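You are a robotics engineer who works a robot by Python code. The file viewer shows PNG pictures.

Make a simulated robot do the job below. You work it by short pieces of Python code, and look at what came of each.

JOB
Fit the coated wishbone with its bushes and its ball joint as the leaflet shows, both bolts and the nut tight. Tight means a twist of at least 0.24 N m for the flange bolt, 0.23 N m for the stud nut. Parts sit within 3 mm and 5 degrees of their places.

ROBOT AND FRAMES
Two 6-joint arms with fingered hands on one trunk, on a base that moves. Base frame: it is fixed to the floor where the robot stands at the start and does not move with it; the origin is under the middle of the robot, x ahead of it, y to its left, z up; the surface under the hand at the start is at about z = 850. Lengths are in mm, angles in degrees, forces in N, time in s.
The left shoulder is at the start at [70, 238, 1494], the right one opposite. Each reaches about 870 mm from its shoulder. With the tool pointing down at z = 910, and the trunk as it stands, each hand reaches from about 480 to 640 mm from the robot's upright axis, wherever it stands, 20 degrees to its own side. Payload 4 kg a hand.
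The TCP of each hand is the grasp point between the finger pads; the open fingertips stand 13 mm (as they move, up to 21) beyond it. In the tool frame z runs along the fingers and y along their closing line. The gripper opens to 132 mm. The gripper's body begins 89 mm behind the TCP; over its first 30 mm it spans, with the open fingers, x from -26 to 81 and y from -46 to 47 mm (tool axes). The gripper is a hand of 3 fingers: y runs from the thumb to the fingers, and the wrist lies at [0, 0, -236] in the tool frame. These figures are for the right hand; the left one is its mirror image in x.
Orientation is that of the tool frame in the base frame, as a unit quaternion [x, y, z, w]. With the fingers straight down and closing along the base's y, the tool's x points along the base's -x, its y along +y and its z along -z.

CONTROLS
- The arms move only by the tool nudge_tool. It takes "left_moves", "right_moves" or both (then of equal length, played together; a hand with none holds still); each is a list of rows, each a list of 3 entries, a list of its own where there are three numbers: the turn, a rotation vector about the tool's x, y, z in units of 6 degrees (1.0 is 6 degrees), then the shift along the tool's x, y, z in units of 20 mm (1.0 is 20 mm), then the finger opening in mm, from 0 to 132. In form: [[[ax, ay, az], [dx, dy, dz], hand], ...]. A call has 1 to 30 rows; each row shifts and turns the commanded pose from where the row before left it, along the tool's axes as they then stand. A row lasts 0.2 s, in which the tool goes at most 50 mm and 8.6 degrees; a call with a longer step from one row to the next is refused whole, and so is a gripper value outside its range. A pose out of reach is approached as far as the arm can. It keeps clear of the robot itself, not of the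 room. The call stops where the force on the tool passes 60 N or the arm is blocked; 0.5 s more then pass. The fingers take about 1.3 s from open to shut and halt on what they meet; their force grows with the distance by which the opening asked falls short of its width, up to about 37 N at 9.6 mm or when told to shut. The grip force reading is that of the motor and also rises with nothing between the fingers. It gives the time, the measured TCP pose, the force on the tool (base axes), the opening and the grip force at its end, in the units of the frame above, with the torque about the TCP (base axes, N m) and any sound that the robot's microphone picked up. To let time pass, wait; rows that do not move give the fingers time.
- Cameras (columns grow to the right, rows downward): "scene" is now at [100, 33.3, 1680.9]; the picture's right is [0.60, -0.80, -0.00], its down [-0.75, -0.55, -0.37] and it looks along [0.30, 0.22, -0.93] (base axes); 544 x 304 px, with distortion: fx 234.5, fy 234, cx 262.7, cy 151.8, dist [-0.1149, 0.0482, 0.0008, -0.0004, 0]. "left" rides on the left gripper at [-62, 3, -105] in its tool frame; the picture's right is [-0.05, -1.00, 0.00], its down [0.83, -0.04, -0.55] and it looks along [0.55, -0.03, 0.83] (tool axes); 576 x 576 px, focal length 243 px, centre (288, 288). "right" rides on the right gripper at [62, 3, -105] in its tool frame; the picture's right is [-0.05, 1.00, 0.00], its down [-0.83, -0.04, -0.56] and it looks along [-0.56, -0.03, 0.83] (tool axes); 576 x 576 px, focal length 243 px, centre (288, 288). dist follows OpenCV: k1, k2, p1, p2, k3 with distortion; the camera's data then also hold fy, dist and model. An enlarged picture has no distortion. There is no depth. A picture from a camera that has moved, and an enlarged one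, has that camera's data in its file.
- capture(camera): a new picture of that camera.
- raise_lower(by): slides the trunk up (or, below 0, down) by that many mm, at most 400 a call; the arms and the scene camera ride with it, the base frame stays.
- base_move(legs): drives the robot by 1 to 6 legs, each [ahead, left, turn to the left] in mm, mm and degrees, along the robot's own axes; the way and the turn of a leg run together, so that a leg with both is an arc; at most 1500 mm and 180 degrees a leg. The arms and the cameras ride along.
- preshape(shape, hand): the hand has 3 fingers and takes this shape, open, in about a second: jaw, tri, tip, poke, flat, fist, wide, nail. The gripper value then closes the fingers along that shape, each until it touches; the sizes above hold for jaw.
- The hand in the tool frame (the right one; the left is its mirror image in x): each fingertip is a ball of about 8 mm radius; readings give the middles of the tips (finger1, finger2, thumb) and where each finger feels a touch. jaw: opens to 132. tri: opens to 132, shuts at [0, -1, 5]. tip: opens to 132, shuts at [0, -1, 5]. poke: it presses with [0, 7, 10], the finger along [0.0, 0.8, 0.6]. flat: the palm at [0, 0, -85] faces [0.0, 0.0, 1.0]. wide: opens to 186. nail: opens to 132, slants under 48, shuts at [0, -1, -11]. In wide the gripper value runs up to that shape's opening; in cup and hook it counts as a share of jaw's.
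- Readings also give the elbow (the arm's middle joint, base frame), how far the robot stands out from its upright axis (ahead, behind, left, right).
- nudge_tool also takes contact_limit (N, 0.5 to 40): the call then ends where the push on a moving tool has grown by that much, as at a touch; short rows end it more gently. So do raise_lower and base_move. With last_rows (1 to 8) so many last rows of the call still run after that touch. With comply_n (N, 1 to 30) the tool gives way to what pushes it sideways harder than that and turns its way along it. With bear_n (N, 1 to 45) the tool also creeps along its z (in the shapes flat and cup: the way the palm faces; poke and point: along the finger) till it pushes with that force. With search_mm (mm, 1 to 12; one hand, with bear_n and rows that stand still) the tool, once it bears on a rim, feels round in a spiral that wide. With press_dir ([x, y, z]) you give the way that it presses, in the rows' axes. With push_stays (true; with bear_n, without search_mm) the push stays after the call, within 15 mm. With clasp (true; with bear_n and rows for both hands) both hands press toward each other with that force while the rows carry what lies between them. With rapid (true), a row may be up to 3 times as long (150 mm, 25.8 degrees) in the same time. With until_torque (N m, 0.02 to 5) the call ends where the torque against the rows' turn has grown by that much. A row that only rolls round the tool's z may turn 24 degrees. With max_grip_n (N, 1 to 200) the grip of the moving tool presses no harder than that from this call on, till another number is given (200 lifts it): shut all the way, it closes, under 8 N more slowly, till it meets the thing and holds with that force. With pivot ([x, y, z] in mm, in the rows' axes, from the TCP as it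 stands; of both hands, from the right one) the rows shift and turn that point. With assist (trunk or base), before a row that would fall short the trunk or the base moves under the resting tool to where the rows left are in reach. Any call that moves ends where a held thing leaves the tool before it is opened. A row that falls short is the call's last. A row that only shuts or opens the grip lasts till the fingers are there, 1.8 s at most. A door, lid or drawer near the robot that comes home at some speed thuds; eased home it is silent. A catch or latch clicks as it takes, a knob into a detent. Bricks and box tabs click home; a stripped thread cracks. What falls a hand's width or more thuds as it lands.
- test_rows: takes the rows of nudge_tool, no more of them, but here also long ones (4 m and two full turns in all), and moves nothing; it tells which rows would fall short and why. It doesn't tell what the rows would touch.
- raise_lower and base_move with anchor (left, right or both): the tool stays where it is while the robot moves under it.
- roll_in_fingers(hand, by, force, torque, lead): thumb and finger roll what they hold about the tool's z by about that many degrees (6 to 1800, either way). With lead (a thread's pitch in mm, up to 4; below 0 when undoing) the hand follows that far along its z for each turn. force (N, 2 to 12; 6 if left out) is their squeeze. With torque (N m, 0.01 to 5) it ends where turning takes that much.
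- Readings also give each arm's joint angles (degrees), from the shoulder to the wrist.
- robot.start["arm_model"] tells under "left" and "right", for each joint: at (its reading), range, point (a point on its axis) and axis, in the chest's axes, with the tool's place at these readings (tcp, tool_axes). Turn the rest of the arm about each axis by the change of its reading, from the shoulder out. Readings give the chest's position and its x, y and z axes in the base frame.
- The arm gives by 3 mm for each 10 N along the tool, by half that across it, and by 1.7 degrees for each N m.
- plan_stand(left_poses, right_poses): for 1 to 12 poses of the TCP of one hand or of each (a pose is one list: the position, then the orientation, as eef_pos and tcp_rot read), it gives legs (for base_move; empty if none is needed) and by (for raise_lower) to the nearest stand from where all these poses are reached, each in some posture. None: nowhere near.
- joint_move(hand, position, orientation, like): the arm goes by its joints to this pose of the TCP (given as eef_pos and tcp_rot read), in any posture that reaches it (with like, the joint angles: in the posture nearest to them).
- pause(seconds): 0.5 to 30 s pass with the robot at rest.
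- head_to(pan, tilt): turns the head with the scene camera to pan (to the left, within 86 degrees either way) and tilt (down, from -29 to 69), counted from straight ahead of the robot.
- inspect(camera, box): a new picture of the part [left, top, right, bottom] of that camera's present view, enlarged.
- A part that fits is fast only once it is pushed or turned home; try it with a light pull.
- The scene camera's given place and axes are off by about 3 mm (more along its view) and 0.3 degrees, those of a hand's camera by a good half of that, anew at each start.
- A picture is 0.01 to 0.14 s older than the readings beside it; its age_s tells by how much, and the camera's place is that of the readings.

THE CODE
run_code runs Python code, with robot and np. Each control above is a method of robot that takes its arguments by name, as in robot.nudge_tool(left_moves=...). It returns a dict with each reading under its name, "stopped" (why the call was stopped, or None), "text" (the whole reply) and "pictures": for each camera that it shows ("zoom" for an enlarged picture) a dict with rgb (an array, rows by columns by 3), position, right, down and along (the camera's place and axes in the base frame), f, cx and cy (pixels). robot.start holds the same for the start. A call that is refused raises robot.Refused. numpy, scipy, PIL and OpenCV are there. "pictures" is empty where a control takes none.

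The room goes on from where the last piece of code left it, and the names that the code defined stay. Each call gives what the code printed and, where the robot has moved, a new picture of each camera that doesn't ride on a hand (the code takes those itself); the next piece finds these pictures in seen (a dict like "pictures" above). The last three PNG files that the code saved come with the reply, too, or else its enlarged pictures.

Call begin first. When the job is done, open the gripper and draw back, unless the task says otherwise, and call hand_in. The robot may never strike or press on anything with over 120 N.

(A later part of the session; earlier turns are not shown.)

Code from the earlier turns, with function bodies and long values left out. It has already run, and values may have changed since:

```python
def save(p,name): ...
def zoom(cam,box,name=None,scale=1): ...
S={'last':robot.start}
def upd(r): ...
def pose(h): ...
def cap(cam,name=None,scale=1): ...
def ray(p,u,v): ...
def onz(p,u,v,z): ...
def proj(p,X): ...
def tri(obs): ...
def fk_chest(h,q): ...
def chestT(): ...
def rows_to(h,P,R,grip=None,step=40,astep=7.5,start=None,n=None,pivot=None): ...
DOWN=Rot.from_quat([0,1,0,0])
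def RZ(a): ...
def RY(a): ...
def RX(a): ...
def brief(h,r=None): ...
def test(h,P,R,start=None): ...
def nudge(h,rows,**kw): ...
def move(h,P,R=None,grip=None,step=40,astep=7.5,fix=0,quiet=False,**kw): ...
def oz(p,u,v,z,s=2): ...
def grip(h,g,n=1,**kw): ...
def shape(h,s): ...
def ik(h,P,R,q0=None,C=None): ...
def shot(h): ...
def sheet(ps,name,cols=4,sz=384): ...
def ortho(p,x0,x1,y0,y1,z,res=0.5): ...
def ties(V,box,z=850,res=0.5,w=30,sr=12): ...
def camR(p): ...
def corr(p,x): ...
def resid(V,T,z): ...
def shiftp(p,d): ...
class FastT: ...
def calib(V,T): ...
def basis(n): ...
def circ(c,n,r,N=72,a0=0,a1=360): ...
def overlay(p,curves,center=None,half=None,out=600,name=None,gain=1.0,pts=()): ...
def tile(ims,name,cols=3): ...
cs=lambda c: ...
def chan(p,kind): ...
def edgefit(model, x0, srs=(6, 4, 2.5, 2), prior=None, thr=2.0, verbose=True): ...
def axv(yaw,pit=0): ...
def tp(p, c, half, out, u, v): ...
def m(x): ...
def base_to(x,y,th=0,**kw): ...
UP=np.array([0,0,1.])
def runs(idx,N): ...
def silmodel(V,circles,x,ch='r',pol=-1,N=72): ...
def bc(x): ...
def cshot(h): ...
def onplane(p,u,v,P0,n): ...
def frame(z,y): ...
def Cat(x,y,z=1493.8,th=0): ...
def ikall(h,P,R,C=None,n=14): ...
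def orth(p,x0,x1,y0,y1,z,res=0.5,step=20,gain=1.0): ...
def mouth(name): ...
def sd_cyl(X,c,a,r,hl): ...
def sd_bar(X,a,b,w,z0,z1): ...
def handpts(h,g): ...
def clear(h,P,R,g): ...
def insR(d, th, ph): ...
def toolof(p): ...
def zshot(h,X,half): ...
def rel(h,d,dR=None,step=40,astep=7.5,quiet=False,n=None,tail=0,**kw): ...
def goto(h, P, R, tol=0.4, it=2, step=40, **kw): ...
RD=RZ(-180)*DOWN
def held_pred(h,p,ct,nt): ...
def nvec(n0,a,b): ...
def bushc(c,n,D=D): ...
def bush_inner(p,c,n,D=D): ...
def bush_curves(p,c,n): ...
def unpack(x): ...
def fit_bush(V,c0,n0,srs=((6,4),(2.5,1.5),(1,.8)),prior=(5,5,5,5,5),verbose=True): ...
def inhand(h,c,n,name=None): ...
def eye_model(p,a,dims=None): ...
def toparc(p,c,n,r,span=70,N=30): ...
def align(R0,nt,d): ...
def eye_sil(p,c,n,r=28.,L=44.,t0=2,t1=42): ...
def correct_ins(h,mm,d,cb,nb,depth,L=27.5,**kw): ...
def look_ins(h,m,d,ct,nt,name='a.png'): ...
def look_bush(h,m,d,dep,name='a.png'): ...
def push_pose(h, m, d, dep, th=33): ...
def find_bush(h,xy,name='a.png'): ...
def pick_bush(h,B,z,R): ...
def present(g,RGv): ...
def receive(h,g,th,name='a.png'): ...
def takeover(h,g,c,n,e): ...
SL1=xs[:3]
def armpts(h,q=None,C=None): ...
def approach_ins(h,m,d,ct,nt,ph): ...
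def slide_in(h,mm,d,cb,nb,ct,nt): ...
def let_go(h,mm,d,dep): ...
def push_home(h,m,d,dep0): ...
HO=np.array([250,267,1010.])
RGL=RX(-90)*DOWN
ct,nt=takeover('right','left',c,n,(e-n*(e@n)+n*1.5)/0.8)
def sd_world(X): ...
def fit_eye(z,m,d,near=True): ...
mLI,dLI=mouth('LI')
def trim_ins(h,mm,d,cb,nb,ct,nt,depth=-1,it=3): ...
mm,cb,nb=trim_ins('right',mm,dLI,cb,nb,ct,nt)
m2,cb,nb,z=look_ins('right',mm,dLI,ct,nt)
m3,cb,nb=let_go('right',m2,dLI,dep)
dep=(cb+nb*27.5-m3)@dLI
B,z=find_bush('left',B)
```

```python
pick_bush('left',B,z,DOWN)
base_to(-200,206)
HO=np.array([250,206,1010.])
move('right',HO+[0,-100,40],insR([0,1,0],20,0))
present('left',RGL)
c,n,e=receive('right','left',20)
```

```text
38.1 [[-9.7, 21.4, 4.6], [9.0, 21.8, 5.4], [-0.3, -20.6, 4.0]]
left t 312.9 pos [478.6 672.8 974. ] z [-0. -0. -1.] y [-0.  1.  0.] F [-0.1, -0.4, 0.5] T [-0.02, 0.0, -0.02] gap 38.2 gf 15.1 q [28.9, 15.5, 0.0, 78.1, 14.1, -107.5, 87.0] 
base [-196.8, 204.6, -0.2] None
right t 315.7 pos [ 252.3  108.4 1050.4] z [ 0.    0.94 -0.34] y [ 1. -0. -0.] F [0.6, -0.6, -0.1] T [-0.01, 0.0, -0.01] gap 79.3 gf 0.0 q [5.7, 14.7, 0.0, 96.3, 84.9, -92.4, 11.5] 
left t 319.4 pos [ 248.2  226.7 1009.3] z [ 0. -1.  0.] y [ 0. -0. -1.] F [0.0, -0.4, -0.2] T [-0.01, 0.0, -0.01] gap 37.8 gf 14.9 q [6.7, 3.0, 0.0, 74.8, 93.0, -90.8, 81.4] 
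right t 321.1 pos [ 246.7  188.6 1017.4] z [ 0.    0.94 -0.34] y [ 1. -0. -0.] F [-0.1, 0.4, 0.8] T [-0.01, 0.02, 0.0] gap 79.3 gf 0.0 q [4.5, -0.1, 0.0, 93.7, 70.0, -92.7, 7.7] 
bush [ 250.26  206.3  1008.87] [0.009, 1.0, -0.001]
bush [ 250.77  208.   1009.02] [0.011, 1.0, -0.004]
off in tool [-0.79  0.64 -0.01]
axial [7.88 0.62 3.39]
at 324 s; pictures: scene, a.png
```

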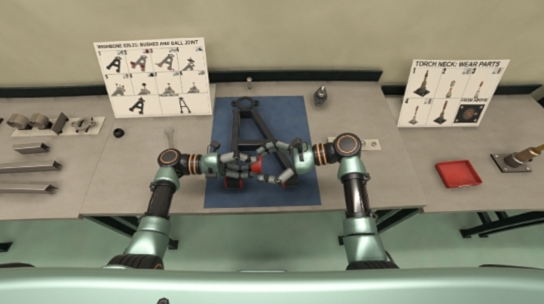

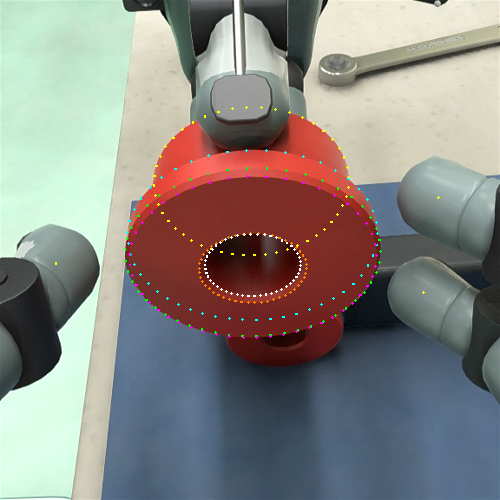

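```python
ct,nt=takeover('right','left',c,n,e)
grip('left',70)
rel('left',[0,50,0],step=25,quiet=True)
move('left',[270,380,1020],RX(-40)*DOWN,quiet=True)
mRO,dRO=mouth('RO'); mRO=mRO+dRO*-1.5
mm,cb,nb,z=approach_ins('right',mRO,dRO,ct,nt,5)
```

```text
right t 326.0 pos [ 250.   205.1 1008.8] z [-0.    0.94 -0.34] y [ 1.  0. -0.] F [-0.9, 0.1, 0.2] T [-0.02, 0.0, 0.04] gap 44.9 gf 16.0 q [4.9, -2.9, 0.0, 91.8, 67.2, -92.3, 6.2] 
[[7.6, 25.0, 3.4], [-8.9, 24.9, 5.7], [-0.5, -25.9, 3.7]]
held: c [-1.27  0.54  0.26] n [0.364, 0.019, 0.931] tilt 21.3
right t 328.2 pos [ 250.1  204.8 1008.8] z [ 0.    0.94 -0.34] y [ 1. -0.  0.] F [0.3, 0.2, 0.0] T [0.01, 0.01, 0.03] gap 44.8 gf 16.0 q [4.9, -2.8, 0.0, 91.8, 67.2, -92.3, 6.2] 
clear (np.float64(10.4), 'mat')
right t 333.8 pos [267.2  57.7 952.7] z [-0.02  0.93 -0.37] y [0.99 0.06 0.09] F [0.0, -0.3, -0.2] T [-0.05, -0.03, 0.01] gap 44.6 gf 15.9 q [11.1, 16.6, 0.0, 71.6, 84.2, -93.5, -14.0] 
right t 336.8 pos [265.7  58.3 883.9] z [-0.02  0.93 -0.37] y [0.99 0.06 0.09] F [0.2, 0.4, 0.1] T [0.01, 0.03, -0.02] gap 44.1 gf 16.2 q [16.0, 13.7, 0.0, 52.5, 80.5, -91.4, -28.2] 
mouth [266.5   87.96 881.16] depth -0.6 lateral [-0.6  -0.02  2.97] ang [-2.78 -0.09  0.21]
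mouth [266.69  86.72 880.53] depth -1.8 lateral [0.22 0.01 0.  ] ang [-0.92 -0.03  0.3 ]
at 338 s; pictures: scene, a.png
```

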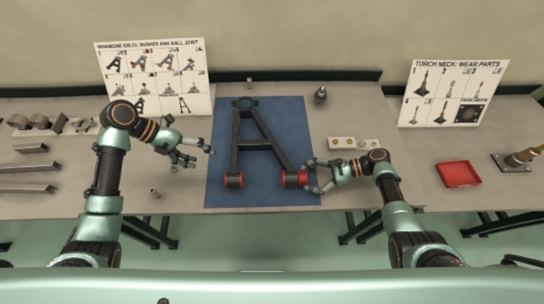

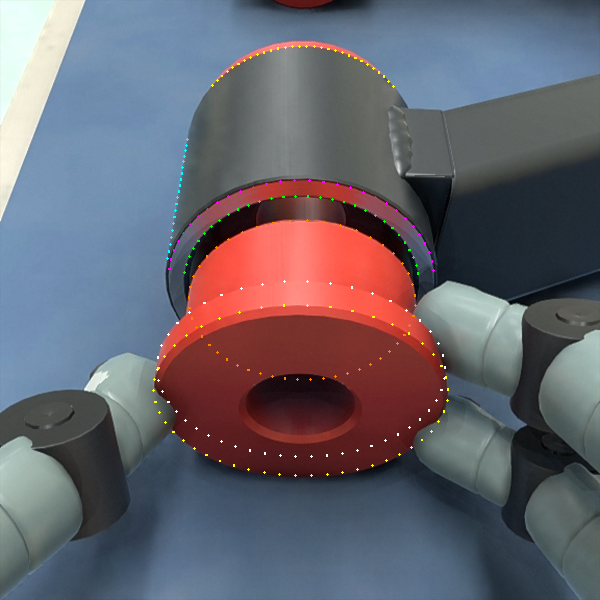

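```python
for i in range(2): 
    cb,nb=fit_bush([z],cb,nb,srs=((8,5),(4,2.5),(2,1.2),(1,.8)),prior=(3,3,3,8,8))
ct,nt=inhand('right',cb,nb)
mm,cb,nb,z=look_ins('right',mm,dRO,ct,nt)
```

```text
bush [267.69  57.45 880.09] [-0.026, 1.0, 0.016]
bush [267.69  57.45 880.09] [-0.026, 1.0, 0.016]
held: c [-1.5   0.6  -0.35] n [0.426, 0.037, 0.904] tilt 25.3
mouth [266.69  86.79 880.48] depth -1.9 lateral [0.24 0.01 0.05] ang [-0.92 -0.03  0.33]
at 338 s; pictures: a.png
```

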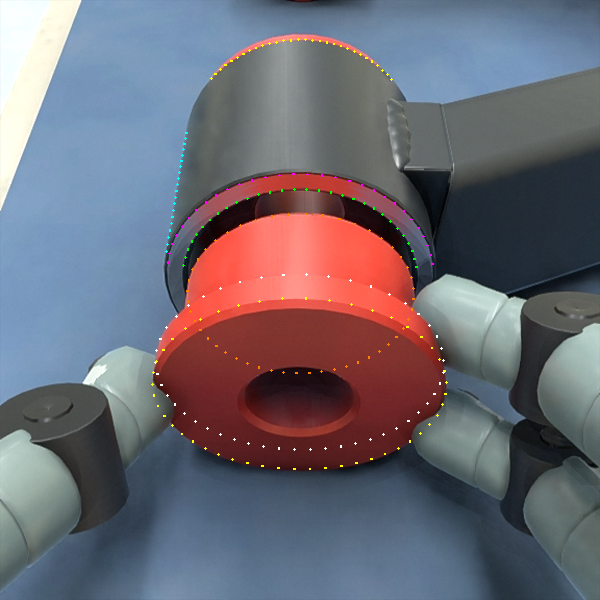

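```python
correct_ins('right',mm-UP*0.5,dRO,cb,nb,-1,contact_limit=4,quiet=True)
mm,cb,nb,z=look_ins('right',mm,dRO,ct,nt,None)
r=rel('right',dRO*14,step=1.2,contact_limit=2.5)
m2,cb,nb,z=look_ins('right',mm,dRO,ct,nt); dep=(cb+nb*27.5-m2)@dRO
if dep>7.5:
    m3,cb,nb=let_go('right',m2,dRO,dep); dep=(cb+nb*27.5-m3)@dRO
    if dep>4: push_home('right',np.array([266.7,87.3,881.2]),dRO,dep)
```

```text
mouth [266.34  87.15 881.75] depth -1.6 lateral [-0.06 -0.   -0.33] ang [ 0.01  0.   -0.14]
right t 339.9 pos [266.4  64.7 881.4] z [-0.03  0.9  -0.43] y [0.99 0.07 0.08] F [-0.7, -0.8, -0.3] T [-0.02, -0.02, 0.0] gap 43.9 gf 16.4 q [14.9, 12.9, 0.0, 56.9, 76.2, -90.5, -24.9] STOP:stopped in row 7 (right hand): the force on the tool changed by as much as was asked; the commanded pose now lies on the row's line, as far along as the tool got
mouth [266.99  87.48 882.99] depth 5.1 lateral [ 0.1  0.  -1.2] ang [-0.26 -0.01 -0.12]
at 340 s; pictures: scene, a.png
```

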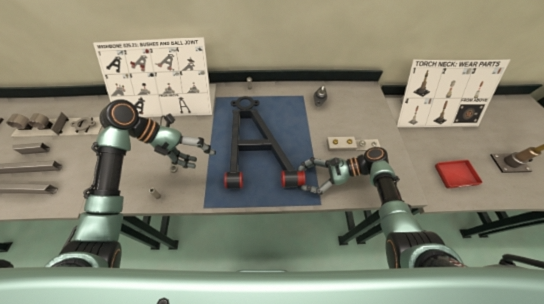

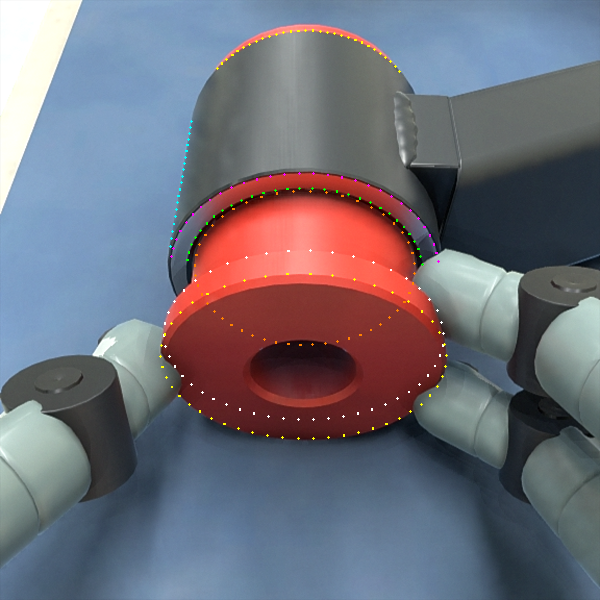

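```python
r=rel('right',dRO*1+UP*0.7,contact_limit=3,quiet=True)
r=rel('right',dRO*7,step=1.0,contact_limit=3)
m2,cb,nb,z=look_ins('right',mm,dRO,ct,nt); dep=(cb+nb*27.5-m2)@dRO
if dep>7.5:
    m3,cb,nb=let_go('right',m2,dRO,dep); dep=(cb+nb*27.5-m3)@dRO
    if dep>4: push_home('right',np.array([266.7,87.3,881.2]),dRO,dep)
```

```text
right t 342.5 pos [267.2  68.5 881.2] z [-0.03  0.9  -0.43] y [0.99 0.07 0.08] F [-0.6, -0.3, 0.0] T [0.05, -0.01, -0.04] gap 43.9 gf 15.7 q [14.8, 12.4, 0.0, 57.3, 75.9, -90.2, -24.5] STOP:stopped in row 7 (right hand): the force on the tool changed by as much as was asked; the commanded pose now lies on the row's line, as far along as the tool got
mouth [267.63  86.05 882.61] depth 9.5 lateral [ 0.52  0.02 -0.65] ang [-0.31 -0.01 -0.05]
right t 345.9 pos [265.3  47.9 894.8] z [-0.03  0.9  -0.43] y [0.99 0.07 0.08] F [-0.3, -0.3, 0.3] T [0.0, 0.01, 0.02] gap 57.4 gf 0.2 q [14.3, 15.0, 0.0, 59.4, 78.2, -91.9, -23.2] 
mouth [266.69  87.52 882.74] depth 9.3 lateral [ 0.06  0.   -0.61] ang [-1.93 -0.06  1.09]
clear (np.float64(3.8), 'mat')
right t 350.4 pos [265.7  45.  877.9] z [ 0.16  0.82 -0.55] y [ 0.98 -0.19  0.  ] F [0.9, -0.5, -0.2] T [0.03, 0.01, 0.0] gap 16.0 gf 0.1 q [3.6, 15.6, 0.0, 75.2, 74.1, -78.1, -5.4] 
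right t 353.9 pos [264.7  61.2 877.8] z [ 0.16  0.82 -0.55] y [ 0.98 -0.19  0.  ] F [0.2, -1.7, 0.2] T [-0.03, 0.0, 0.06] gap 16.0 gf 0.1 q [3.2, 13.4, 0.0, 76.5, 71.8, -77.8, -4.4] STOP:stopped in row 14 (right hand): the force on the tool changed by as much as was asked; the commanded pose now lies on the row's line, as far along as the tool got
[-0.55, -2.34, 0.58] [None, None, [4.9, -18.6, 15.2]]
mouth [267.62  87.7  882.06] depth 22.0 lateral [ 0.18  0.01 -0.7 ] ang [0.05 0.   0.17]
at 354 s; pictures: scene, b.png, a.png
```

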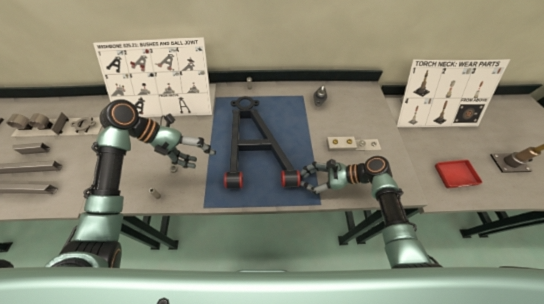

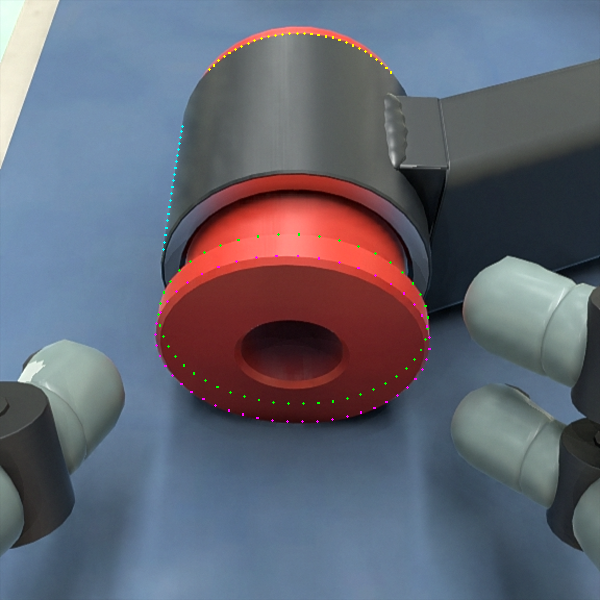

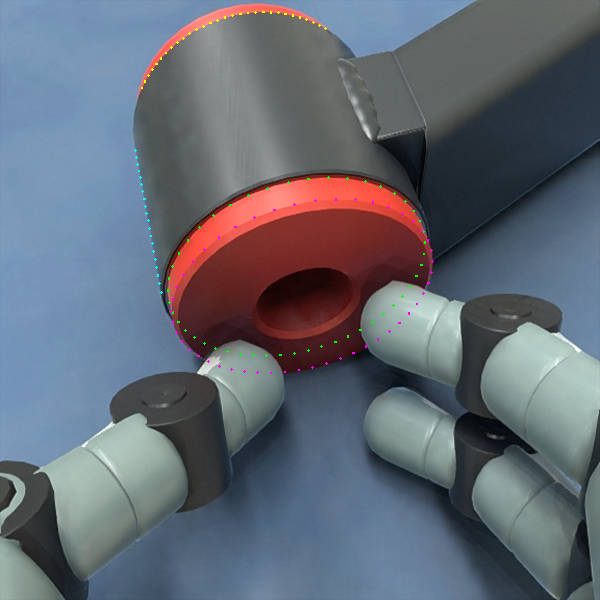

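```python
rel('right',-dRO*10+UP*14,step=8,quiet=True)
rel('right',[0,-10,70],quiet=True)
RDw=RZ(1.8)*RD
move('right',[270,-10,965],RDw)
grip('right',84)
base_to(-220,310)
EL=np.array([260.3,300.6,881.6]); ER=np.array([266.3,110.8,881.6]); AX=axv(1.8)
print(test('right',ER+[0,0,80],RDw).split('\n')[0],test('right',ER+[0,0,20],RDw).split('\n')[0])
goto('right',ER+[0,0,70],RDw)
def eye_curves(E):
    return [circ(E+AX*s*t,AX,r,48) for s in(1,-1) for t,r in((22,28),(27,27))]
def fit_pair(z,E):
    def f(x):
        a=axv(x[3]); return [(x[:3]+a*x[4],a,27.),(x[:3]-a*x[5],a,27.),(x[:3]+a*(x[4]+1),a,26.),(x[:3]-a*(x[5]+1),a,26.)]
    x=np.r_[E,1.8,27,27]
    def model(x):
        a=axv(x[3]); M=[]
        for s,k in((1,4),(-1,5)):
            M.append((z,toparc(z,x[:3]+a*s*x[k],a,27,70),x[:3],-1,'r'))
            M.append((z,toparc(z,x[:3]+a*s*x[6],a,28,60),x[:3],1,'r'))
        M+=[(z,s_,x[:3],0,'b') for s_ in eye_sil(z,x[:3]-a*22,a) if s_[:,0].mean()<x[0]]
        return M
    return model
z=zshot('right',ER,55); _=overlay(z,eye_curves(ER),gain=1.3,name='a.png')
```

```text
right t 359.3 pos [271.8  -7.8 966.3] z [ 0.  0. -1.] y [ 0.03 -1.   -0.  ] F [0.7, 0.6, 0.1] T [0.0, -0.01, -0.01] gap 16.6 gf 0.1 q [12.4, -5.2, 0.0, 103.1, -5.5, -115.2, 87.0] 
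base [-223.7, 310.8, 0.4] None
every row is in reach every row is in reach
right t 364.5 pos [265.9 113.  950.8] z [-0.  0. -1.] y [ 0.03 -1.   -0.  ] F [0.8, -0.2, 0.3] T [-0.02, 0.03, -0.02] gap 81.5 gf 0.2 q [14.8, -7.4, 0.0, 96.8, -7.7, -111.5, 87.2]
at 365 s; pictures: scene, a.png
```

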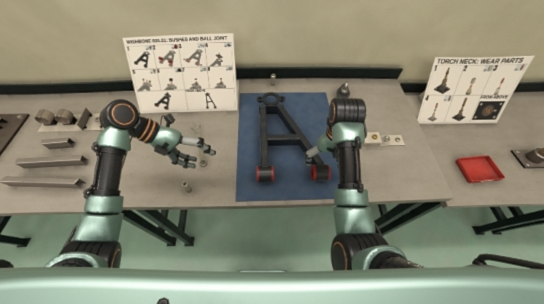

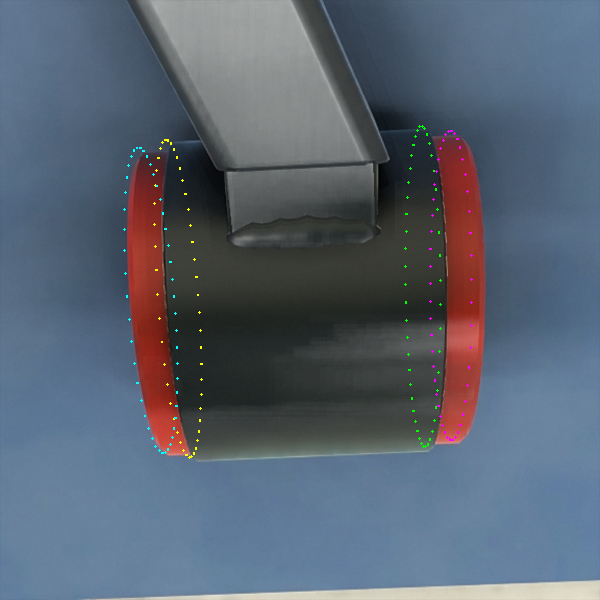

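```python
def snd(r):
    for l in r['text'].split('\n'):
        if any(w in l.lower() for w in('sound','heard','click','thud','crack','mic')): print('SOUND',l)
Pc,Rc=toolof(z)
r=rel('right',ER+[0,-0.8,19]-Pc,step=15,contact_limit=5)
r=grip('right',0,max_grip_n=35); snd(r); r=upd(robot.pause(seconds=1)); snd(r); brief('right'); print(S.get('right_touch'))
grip('right',80)
rel('right',[0,0,70],quiet=True)
move('right',[280,40,965],RDw,quiet=True)
DW=RZ(1.8)*DOWN
move('left',[270,520,965],DW)
grip('left',84)
base_to(-220,100)
print(test('left',EL+[0,0,80],DW).split('\n')[0],test('left',EL+[0,0,20],DW).split('\n')[0])
goto('left',EL+[0,0,70],DW)
z=zshot('left',EL,55); _=overlay(z,eye_curves(EL),gain=1.3,name='a.png')
```

```text
right t 367.0 pos [268.3 109.8 901.2] z [-0.  0. -1.] y [ 0.03 -1.   -0.  ] F [0.2, -0.4, 0.4] T [0.03, 0.01, -0.01] gap 81.5 gf 0.1 q [13.2, -6.3, 0.0, 89.8, -6.3, -103.0, 88.2] 
SOUND heard: snap
right t 373.3 pos [267.3 109.1 900.7] z [-0.  0. -1.] y [ 0.03 -1.   -0.  ] F [-0.3, 0.9, -1.1] T [-0.01, 0.0, -0.06] gap 50.0 gf 35.3 q [13.1, -6.3, 0.0, 89.7, -6.3, -102.9, 88.2] 
[[11.9, 28.2, 5.3], [-11.3, 29.6, 4.5], [0.8, -27.7, 4.3]]
left t 378.9 pos [268.4 520.5 964.1] z [-0. -0. -1.] y [-0.03  1.    0.  ] F [0.1, 0.0, 0.3] T [-0.02, 0.03, 0.01] gap 70.0 gf 0.2 q [16.0, -4.9, 0.0, 97.9, -5.1, -113.9, 90.8] 
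base [-219.8, 95.7, -0.4] None
every row is in reach every row is in reach
left t 383.2 pos [259.2 300.  951.7] z [-0. -0. -1.] y [-0.03  1.    0.  ] F [-0.4, 0.3, -0.2] T [0.0, 0.02, -0.01] gap 82.0 gf 0.1 q [13.4, -5.4, 0.0, 99.0, -5.7, -112.4, 91.2]
at 383 s; pictures: scene, a.png
```

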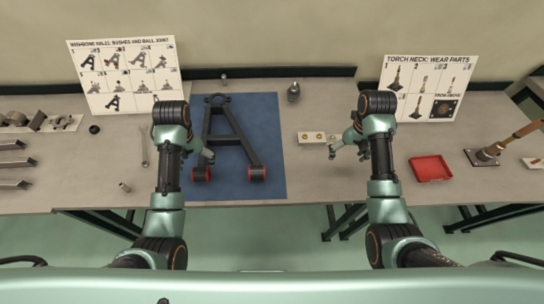

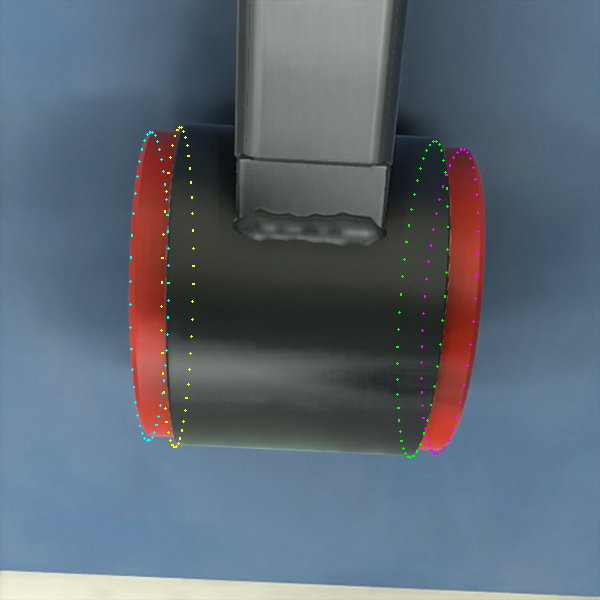

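```python
def upd(r):
    for k in [k for k in S if k.endswith('_touch') or k.endswith('mean force')]: 
        if 'left_eef_pos' in r: del S[k]
    for k,v in r.items():
        if k!='pictures': S[k]=v
    for l in r.get('text','').split('\n'):
        if l.startswith('heard'): print('SOUND',l,'t',r.get('clock'))
    return r
Pc,Rc=toolof(z)
r=rel('left',EL+[0,-0.6,19]-Pc,step=15,contact_limit=5)
for f in(8,14,20,27,35):
    r=grip('left',0,max_grip_n=f); r=upd(robot.pause(seconds=0.5)); print(f,S['left_finger_gap'],S['left_grip_force'])
brief('left'); print(S.get('left_touch'))
```

```text
left t 385.9 pos [259.2 300.2 901.8] z [-0. -0. -1.] y [-0.03  1.    0.  ] F [0.4, 0.1, 0.2] T [0.0, 0.02, -0.01] gap 82.0 gf 0.0 q [11.3, -4.8, 0.0, 92.4, -4.8, -103.7, 91.9] 
SOUND heard: snap, snap t 391.1
8 51.6 7.8
14 51.2 13.8
20 50.7 20.3
27 50.1 26.2
35 49.6 35.2
left t 396.3 pos [259.4 300.3 901.5] z [-0. -0. -1.] y [-0.03  1.    0.  ] F [-0.1, 0.3, -1.5] T [0.04, -0.02, -0.01] gap 49.6 gf 35.2 q [11.3, -4.8, 0.0, 92.3, -4.9, -103.7, 91.9] 
[[-10.8, 26.6, 5.6], [11.7, 26.5, 4.9], [-0.2, -28.8, 3.1]]
at 396 s; pictures: scene
```

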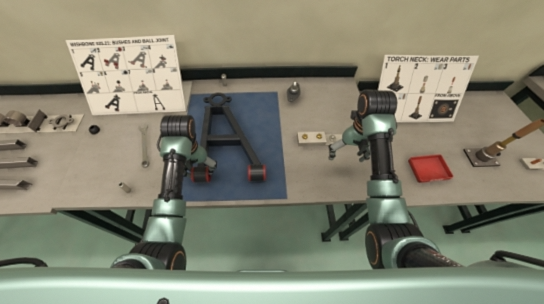

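```python
grip('left',80)
rel('left',[0,0,70],quiet=True)
RS=RY(-20)*RZ(-180)*DOWN; print(RS.apply([0,0,1]),RS.inv().apply([0,0,-1]))
move('left',[270,330,1000],RZ(-90)*DOWN,quiet=True)
move('left',[240,340,1000],RS)
shape('left','jaw'); grip('left',44)
base_to(-250,300)
G1=SL1-UP*9
def hp(target,R,off=(0,0,4.5)): return np.array(target)-R.apply(off)
print(test('left',hp(G1+UP*50,RS),RS).split('\n')[0],test('left',hp(G1,RS),RS).split('\n')[0])
goto('left',hp(G1+UP*45,RS),RS)
z=zshot('left',SL1-UP*22,45)
_=overlay(z,[circ(SL1,UP,6,24),circ(SL1,UP,9.8,36),circ(SL1-UP*55.5,UP,9.8,36)],name='a.png')
```

```text
[ 0.34  0.   -0.94] [-0.34 -0.    0.94]
left t 402.9 pos [254.9 312.2 979.9] z [ 0.06  0.12 -0.99] y [0.76 0.63 0.12] F [0.1, -0.7, 0.2] T [-0.03, -0.01, -0.04] gap 78.5 gf 0.1 q [11.6, -9.8, 0.0, 105.9, -18.1, -113.0, 34.2] 
base [-250.9, 294.5, 0.3] None
left hand would fall short: row 1, 2, 3, 4, 5, 6, 7, 8, 9, 10, 11, 12, 13, 14, 15, 16, 17, 18 (row 1: the arm would meet the robot's body; short by 1.0 mm and 3.0 degrees; another posture of the arm reaches the last pose; with assist the robot looks for a place from which the rows are in reach) left hand would fall short: row 2, 3, 4, 5, 6, 7, 8, 9, 10, 11, 12, 13, 14, 15, 16, 17, 18 (row 2: the arm would meet the robot's body; short by 5.0 mm and 7.0 degrees; another posture of the arm reaches the last pose; with assist the robot looks for a place from which the rows are in reach)
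left t 409.2 pos [221.8 519.7 978.5] z [ 0.07  0.13 -0.99] y [0.8  0.58 0.13] F [-0.2, 0.3, 1.1] T [-0.03, -0.02, -0.01] gap 43.9 gf 0.1 q [11.1, -10.0, 0.0, 106.1, -18.9, -112.2, 29.7]
at 409 s; pictures: scene, a.png
```

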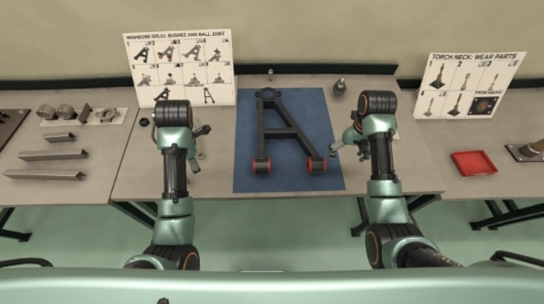

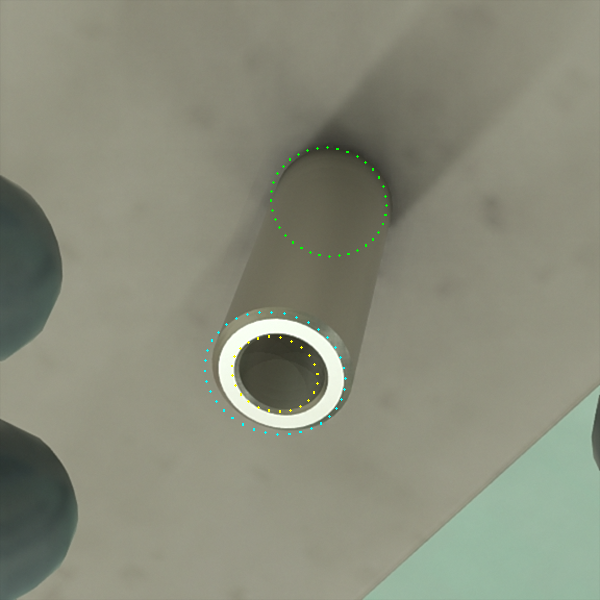

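```python
_move=move
def move(h,P,R=None,grip=None,step=40,astep=7.5,**kw):
    if R is None: R=pose(h)[1]
    rows=rows_to(h,P,R,None,40,7.5)
    t=robot.test_rows(**{h+'_moves':rows[:30]})['text']
    assert t.startswith('every'),t
    return _move(h,P,R,grip,step,astep,**kw)
move('left',[240,590,975])
base_to(-300,250)
P1=hp(G1+UP*45,RS)
print(ikall('left',P1,RS),ikall('left',hp(G1,RS),RS))
print(test('left',P1,RS))
```

```text
left t 410.8 pos [241.1 591.  974.5] z [ 0.07  0.13 -0.99] y [0.8  0.58 0.13] F [-0.5, 0.3, 0.1] T [-0.02, 0.0, 0.0] gap 43.9 gf 0.1 q [14.0, 5.2, 0.0, 102.0, -2.6, -111.8, 33.9] 
base [-303.3, 250.5, -0.3] None
[array([  4.24,  15.89,   0.  , 104.69,  15.29, -88.5 , -85.85])] [array([  2.87,  14.  ,   0.  ,  98.24,  13.54, -80.98, -87.82])]
every row is in reach
left fingertips at the last pose, as now bent (base frame): [[201.0, 533.0, 937.0], [224.0, 533.0, 945.0], [212.0, 594.0, 941.0]]
at 412 s; pictures: scene
```

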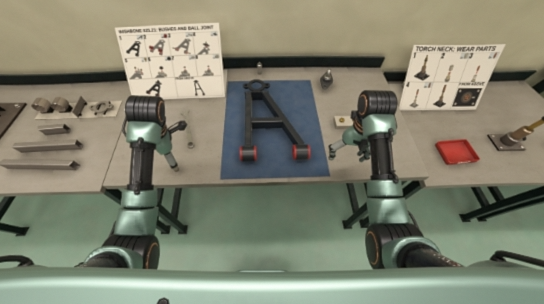

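```python
goto('left',P1,RS)
SD=dict(r=9.9,ro=9.1,ri=6.5,L=56.)
def sleeve_model(z,c,n,sd=SD,t0=3,t1=50,ch='g'):
    # c: centre of the near end's face, n: away along the sleeve
    M=[(z,circ(c,n,sd['ro'],40),c,0,'g'),(z,circ(c,n,sd['ri'],40),c,0,'g')]
    M+=[(z,s,c+n*25,0,ch) for s in eye_sil(z,c,n,sd['r'],t0=t0,t1=t1)]
    return M
z=zshot('left',SL1-UP*22,45)
def m(x):
    sd=dict(ro=x[3],ri=x[4],r=x[5]); c=x[:3]
    M=sleeve_model(z,c,-UP,sd); M[0]=M[0][:3]+(-1,'g'); M[1]=M[1][:3]+(1,'g')
    return M+[(z,toparc(z,np.r_[c[:2],851.0],UP,x[5],60),np.r_[c[:2],851.0],0,'g')]
x=edgefit(m,np.r_[SL1,9.1,6.5,9.9],srs=(8,4,2,1),thr=.4,prior=[3,3,1,.3,.3,.3])
_=overlay(z,[k[1] for k in m(x)],name='a.png')
```

```text
left t 418.0 pos [210.1 559.3 948.1] z [ 0.34  0.   -0.94] y [-0. -1. -0.] F [-0.4, -0.1, 0.2] T [-0.02, 0.02, 0.02] gap 43.9 gf 0.0 q [4.0, 15.6, 0.0, 105.8, 15.0, -89.3, -85.8] 
fit [209.98 560.28 906.02   8.69   6.55   9.86] n 122 med 0.05
at 418 s; pictures: scene, a.png
```

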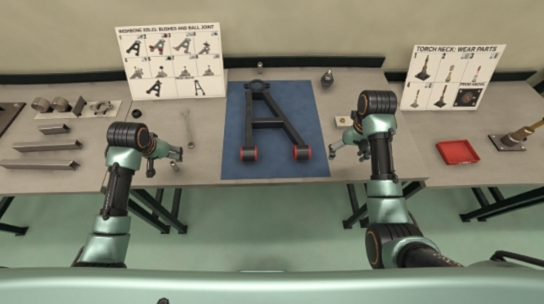

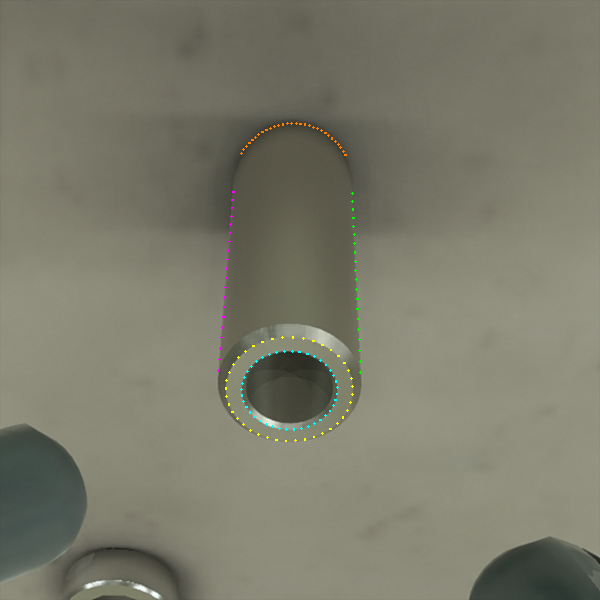

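```python
SD=dict(r=9.9,ro=8.7,ri=6.55,L=56.)
top=x[:3].copy(); SOFF=np.array([0,1.9,4.5])
Pc,Rc=toolof(z)
r=rel('left',top-UP*10-Rc.apply(SOFF)-Pc,step=12,contact_limit=3)
grip('left',30)
z=zshot('left',top-UP*15,45)
def fit_stand(z,top):
    def m(x):
        M=sleeve_model(z,x[:3],-UP,t0=18); M[0]=M[0][:3]+(-1,'g'); M[1]=M[1][:3]+(1,'g')
        return M+[(z,toparc(z,x[:3]-UP*54.8,UP,9.9,60),x[:3]-UP*54.8,0,'g')]
    x=edgefit(m,np.array(top),srs=(8,4,2,1),thr=.4,prior=[3,3,1])
    overlay(z,[k[1] for k in m(x)],name='a.png',out=500); return x
top=fit_stand(z,top); Pc,Rc=toolof(z); e=Rc.inv().apply(top-UP*10-Pc)-SOFF; print(e)
```

```text
left t 420.2 pos [209.8 561.7 899.3] z [ 0.34  0.   -0.94] y [-0. -1. -0.] F [-1.1, 0.0, 0.3] T [0.04, 0.01, -0.01] gap 43.9 gf 0.2 q [2.4, 14.0, 0.0, 99.0, 13.6, -81.3, -87.8] 
fit [210.02 561.38 906.24] n 110 med 0.24
[-0.65  0.44 -0.35]
at 421 s; pictures: scene, a.png
```

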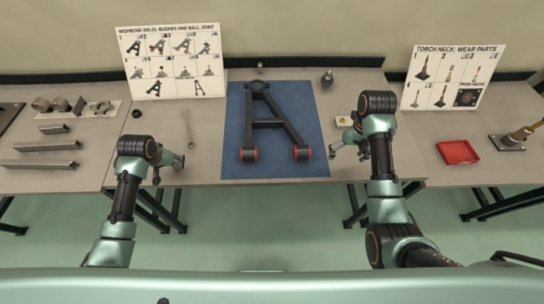

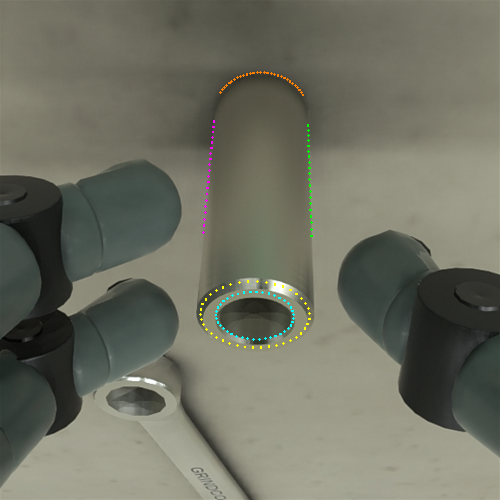

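```python
grip('left',0,max_grip_n=5); print(S['left_finger_gap'],S.get('left_touch'))
grip('left',0,max_grip_n=14); upd(robot.pause(seconds=0.5)); brief('left'); print(S['left_fingertips'],S.get('left_touch'))
rel('left',[0,0,70],step=15)
def fit_held_sleeve(z,c0,n0,srs=(10,5,2.5,1.2),t1=52,far=True,pri=(2,2,2,5,5),verbose=True):
    def m(x):
        n=nvec(n0,x[3],x[4]); c=x[:3]
        M=sleeve_model(z,c,n,t0=20,t1=t1)+[(z,toparc(z,c+n*1.3,n,9.9,70),c+n*1.3,0,'g')]
        if far: M+=[(z,toparc(z,c+n*54.7,n,9.9,70),c+n*54.7,0,'g')]
        return M
    x=edgefit(m,np.r_[c0,0,0],srs=srs,thr=.4,prior=pri,verbose=verbose)
    return x[:3],nvec(n0,x[3],x[4]),[k[1] for k in m(x)]
def held_sleeve(h,ct,nt,name='a.png'):
    c,n=held_pred(h,cshot(h),ct,nt); z=zshot(h,c+n*22,42)
    c,n,cv_=fit_held_sleeve(z,c,n); Pc,Rc=toolof(z); ct,nt=Rc.inv().apply(c-Pc),Rc.inv().apply(n)
    print('held',ct,np.round(nt,3).tolist(),round(np.degrees(np.arccos(nt[2])),1))
    overlay(z,cv_,name=name); return ct,nt
nt=Rc.inv().apply(-UP); ct=Rc.inv().apply(top-Pc)
ct,nt=held_sleeve('left',ct,nt)
```

```text
13.7 [[-8.1, 9.2, 6.8], [7.8, 7.7, 3.7], [1.4, -9.3, 3.6]]
left t 423.6 pos [209.7 561.8 899.5] z [ 0.34  0.   -0.94] y [-0. -1. -0.] F [-0.4, 0.3, 0.3] T [-0.01, 0.0, -0.02] gap 12.3 gf 12.6 q [2.4, 14.1, 0.0, 99.0, 13.6, -81.3, -87.8] 
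[[-11.5, 13.0, 5.8], [12.1, 12.2, 5.2], [0.7, -14.5, 3.8]] [[-6.7, 10.0, 5.4], [8.2, 8.0, 3.7], [0.9, -8.0, 3.7]]
left t 425.0 pos [208.1 561.4 970.3] z [ 0.34 -0.   -0.94] y [-0. -1.  0.] F [-0.7, -0.2, -0.5] T [-0.01, -0.02, -0.02] gap 12.4 gf 14.1 q [4.7, 17.2, 0.0, 108.9, 16.5, -92.9, -84.5] 
fit [209.8  561.09 975.26   4.86  -1.  ] n 167 med 0.11
held [ 3.23  2.96 -5.29] [-0.256, -0.017, 0.966] 14.9
at 425 s; pictures: scene, a.png
```

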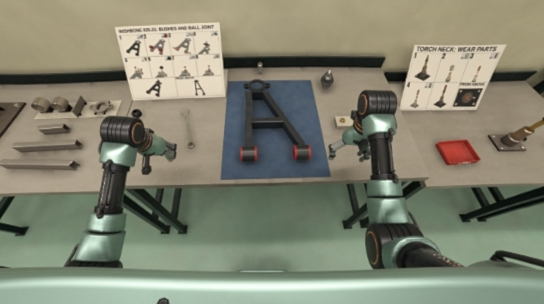

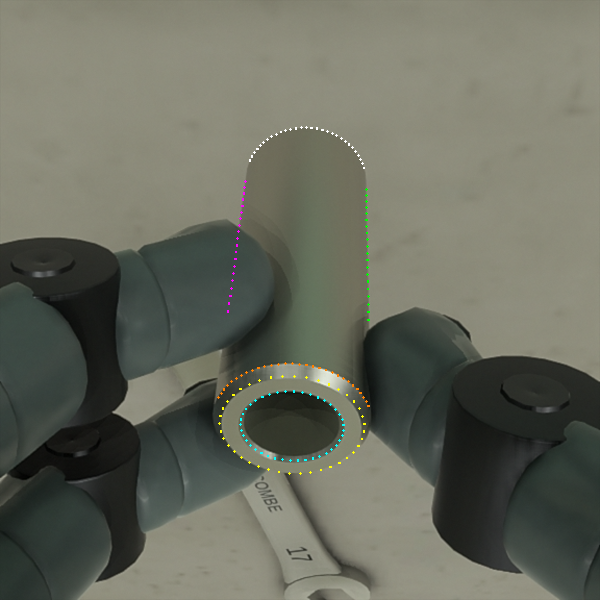

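```python
FLO=EL+AX*28; dLO=-AX
Rt=align(insR(dLO,15,0),nt,dLO); Pt=FLO-dLO*(56+6)-Rt.apply(ct)
base_to(-210,206)
q,e_=ik('left',Pt,Rt,[15,14,0,50,85,-88,-32]); print(q,e_,armpts('left',q)[3:],clear('left',Pt,Rt,14))
move('left',Pt+[0,10,110],Rt,astep=6)
ct,nt=held_sleeve('left',ct,nt)
```

```text
base [-213.8, 209.8, -0.1] None
[ 19.2   16.8    0.    39.92  89.42 -92.9  -30.92] 7.011500629794168e-13 [[  -7.94  536.98 1121.27]
 [  61.9   565.   1047.61]
 [ 243.56  612.58  944.06]
 [ 246.21  559.49  929.91]] (np.float64(8.3), 'mat')
left t 431.3 pos [251.7 393.4 994.8] z [ 0.04 -0.97 -0.26] y [ 1.    0.04 -0.  ] F [0.4, 0.1, -0.4] T [0.03, 0.01, 0.01] gap 12.7 gf 14.3 q [8.1, 24.1, 0.0, 74.9, 98.8, -92.0, -6.3] 
fit [253.89 401.05 993.27   0.22   3.98] n 165 med 0.14
held [ 2.4   3.08 -5.58] [-0.189, -0.021, 0.982] 10.9
at 431 s; pictures: scene, a.png
```

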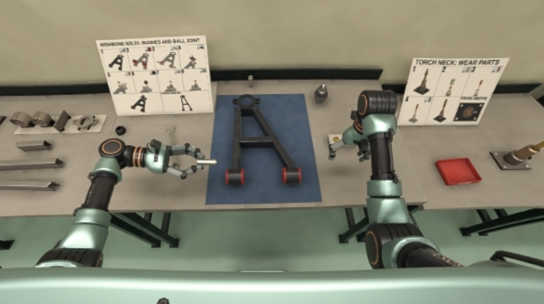

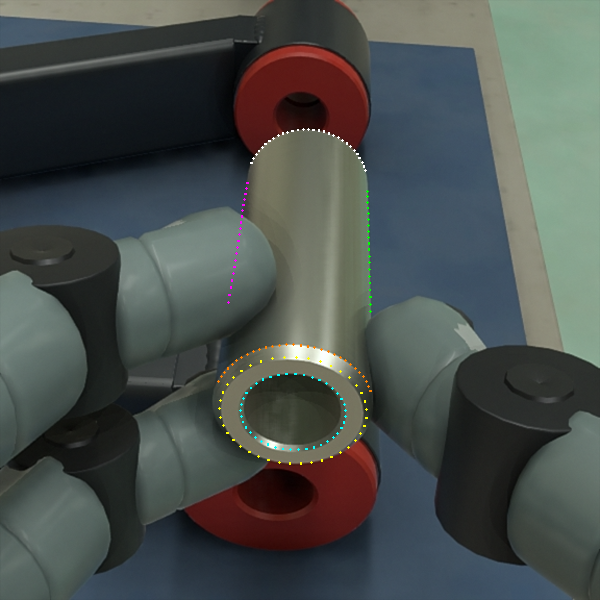

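```python
upd(robot.pause(seconds=4))
ct,nt=held_sleeve('left',ct,nt,None) if False else held_sleeve('left',ct,nt)
tilt=np.degrees(np.arccos(nt[2]))
for th in(8,tilt):
    Rt=insR(dLO,th,5); Pt=FLO-dLO*(56+6)-Rt.apply(ct)
    q,e_=ik('left',Pt,Rt,[15,14,0,50,85,-88,-32]); print(q,round(e_,1),armpts('left',q)[4:6],clear('left',Pt,Rt,14),clear('left',Pt+dLO*38,Rt,30))
```

```text
fit [254.17 401.07 993.28   0.01   0.04] n 164 med 0.14
held [ 2.35  3.11 -5.65] [-0.188, -0.021, 0.982] 10.9
[ 32.78  15.65   0.    10.74  89.11 -97.35 -51.72] 2.5 [[  98.32  560.76 1067.54]
 [ 241.82  617.57  918.65]] (np.float64(9.4), 'mat') (np.float64(8.4), 'eyeL')
[ 25.29  16.04   0.    26.44  90.25 -95.49 -43.4 ] 0.0 [[  77.97  563.2  1053.23]
 [ 243.17  616.24  927.2 ]] (np.float64(9.0), 'mat') (np.float64(7.8), 'eyeL')
at 435 s; pictures: scene, a.png
```

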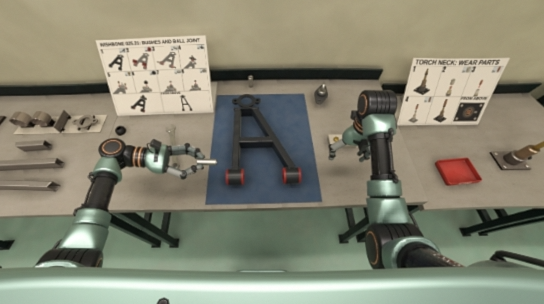

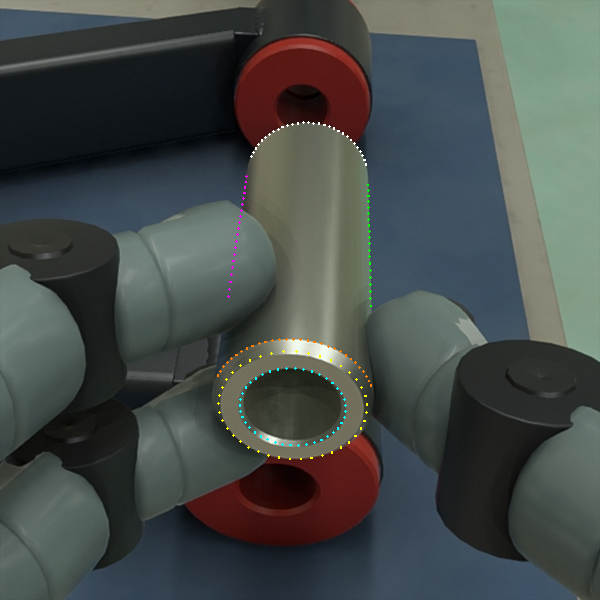

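```python
move('right',[290,-50,985],RX(45)*RD,quiet=True)
move('right',[270,20,1010],insR([0,1,0],25,0))
r=upd(robot.raise_lower(by=-80,anchor='both')); print(r['stopped'],S['chest position'])
Rt=align(insR(dLO,tilt,0),nt,dLO); Pt=FLO-dLO*(56+7)-Rt.apply(ct)
q,e_=ik('left',Pt,Rt); print(q,round(e_,1),armpts('left',q)[3:6])
goto('left',Pt+[0,0,50],Rt,it=1)
r=rel('left',[0,0,-49],step=10,contact_limit=4)
def look_sl(h,F,d,ct,nt,name='a.png',far=True,t1=52):
    c,n=held_pred(h,cshot(h),ct,nt); z=zshot(h,(c+F)/2,48)
    c,n,cv_=fit_held_sleeve(z,c,n,srs=(6,3,1.5),far=far,t1=t1,verbose=False)
    def m(x): return [(z,toparc(z,x,d,26,120,50),x,0,'R'),(z,toparc(z,x+d*1,d,27,100,40),x,0,'R'),(z,toparc(z,x+d*6.4,d,27,75,40),x,-1,'r'),(z,toparc(z,x,d,11.4,80),x,0,'R')]
    x=edgefit(lambda x:[(z,toparc(z,x+d*6.4,d,27,60,30),x,-1,'r')]+[(z,a,x,-1,'r') for a in (circ(x+d*1,d,27,72)[k] for k in (np.arange(-6,7)%72,np.arange(30,43)))],np.array(F),srs=(10,5),thr=.5,prior=[3,3,1],verbose=False)
    x=edgefit(m,x,srs=(3,1.5,1),thr=.4,prior=[2,2,2],verbose=False)
    e=c+n*56-x; dep=e@d
    print('face',x,'depth %.1f'%dep,'lateral',e-d*dep,'ang',np.degrees(np.cross(n,d)))
    if name: overlay(z,cv_+[k[1] for k in m(x)],gain=1.3,name=name,out=700)
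    return x,c,n
F,c,n=look_sl('left',FLO,dLO,ct,nt)
```

```text
right t 440.6 pos [ 269.8   19.4 1010.8] z [ 0.    0.91 -0.42] y [ 1.   -0.    0.01] F [1.1, -0.6, -0.7] T [-0.01, 0.01, 0.02] gap 78.7 gf 0.0 q [11.9, 24.2, 0.0, 80.7, 88.8, -94.4, 1.0] 
None [-205.4, 207.4, 1322.4]
[ 11.6   20.27   0.    62.02  98.31 -93.63 -15.69] 0.0 [[ -49.65  556.53 1034.27]
 [  37.84  582.2   981.61]
 [ 242.35  617.15  927.36]]
left t 444.7 pos [254.2 383.8 933.7] z [ 0.05 -0.98 -0.19] y [ 1.    0.05 -0.  ] F [-0.6, 0.2, -1.0] T [0.0, 0.01, 0.01] gap 12.7 gf 14.0 q [8.1, 23.3, 0.0, 75.2, 102.2, -91.7, -6.1] 
left t 447.1 pos [254.3 380.3 885.7] z [ 0.05 -0.98 -0.19] y [1.   0.05 0.  ] F [0.1, -0.1, -0.2] T [0.03, 0.0, -0.01] gap 12.7 gf 13.5 q [10.8, 20.1, 0.0, 63.8, 98.6, -93.1, -14.9] 
face [259.59 330.83 880.82] depth -2.9 lateral [-0.63 -0.02  3.25] ang [-0.37 -0.01  0.13]
at 447 s; pictures: scene, a.png
```

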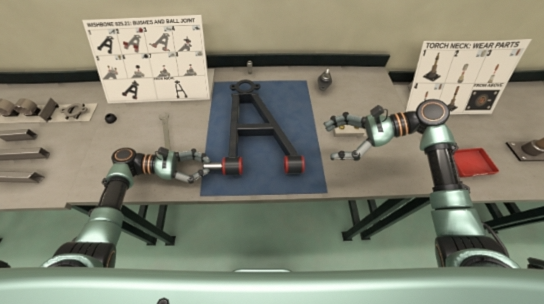

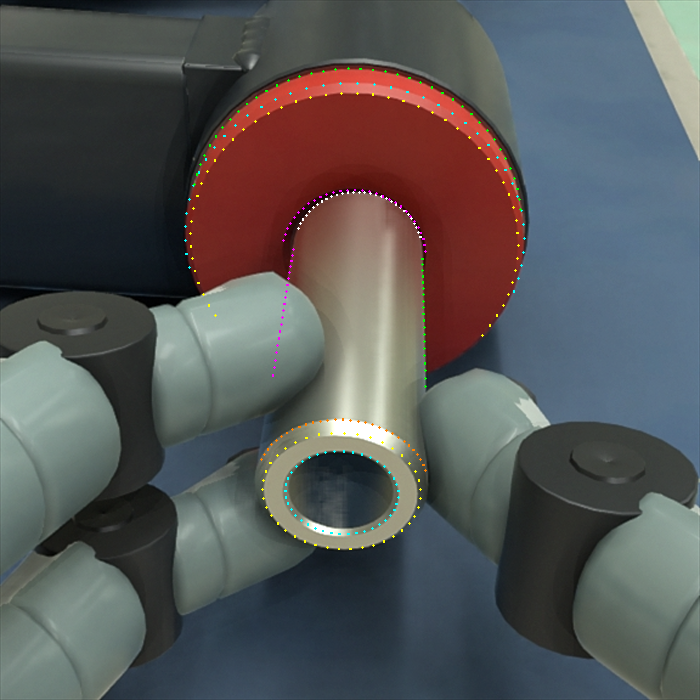

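```python
rel('left',[0.55,0,-2.9],contact_limit=3,step=2)
F,c,n=look_sl('left',F,dLO,ct,nt)
ps=cap('scene'); c_=proj(ps,F); zs=zoom('scene',[c_[0]-30,c_[1]-17,c_[0]+30,c_[1]+17],'b.png')
```

```text
left t 448.0 pos [254.6 381.6 881.4] z [ 0.05 -0.98 -0.19] y [1.   0.05 0.  ] F [-0.4, 0.1, -0.9] T [0.0, 0.02, 0.0] gap 12.2 gf 13.9 q [11.1, 20.0, 0.0, 62.7, 98.3, -93.3, -15.7] 
face [259.74 329.48 879.96] depth -4.0 lateral [-1.06 -0.03  0.32] ang [0.35 0.01 0.94]
at 448 s; pictures: scene, a.png, b.png
```

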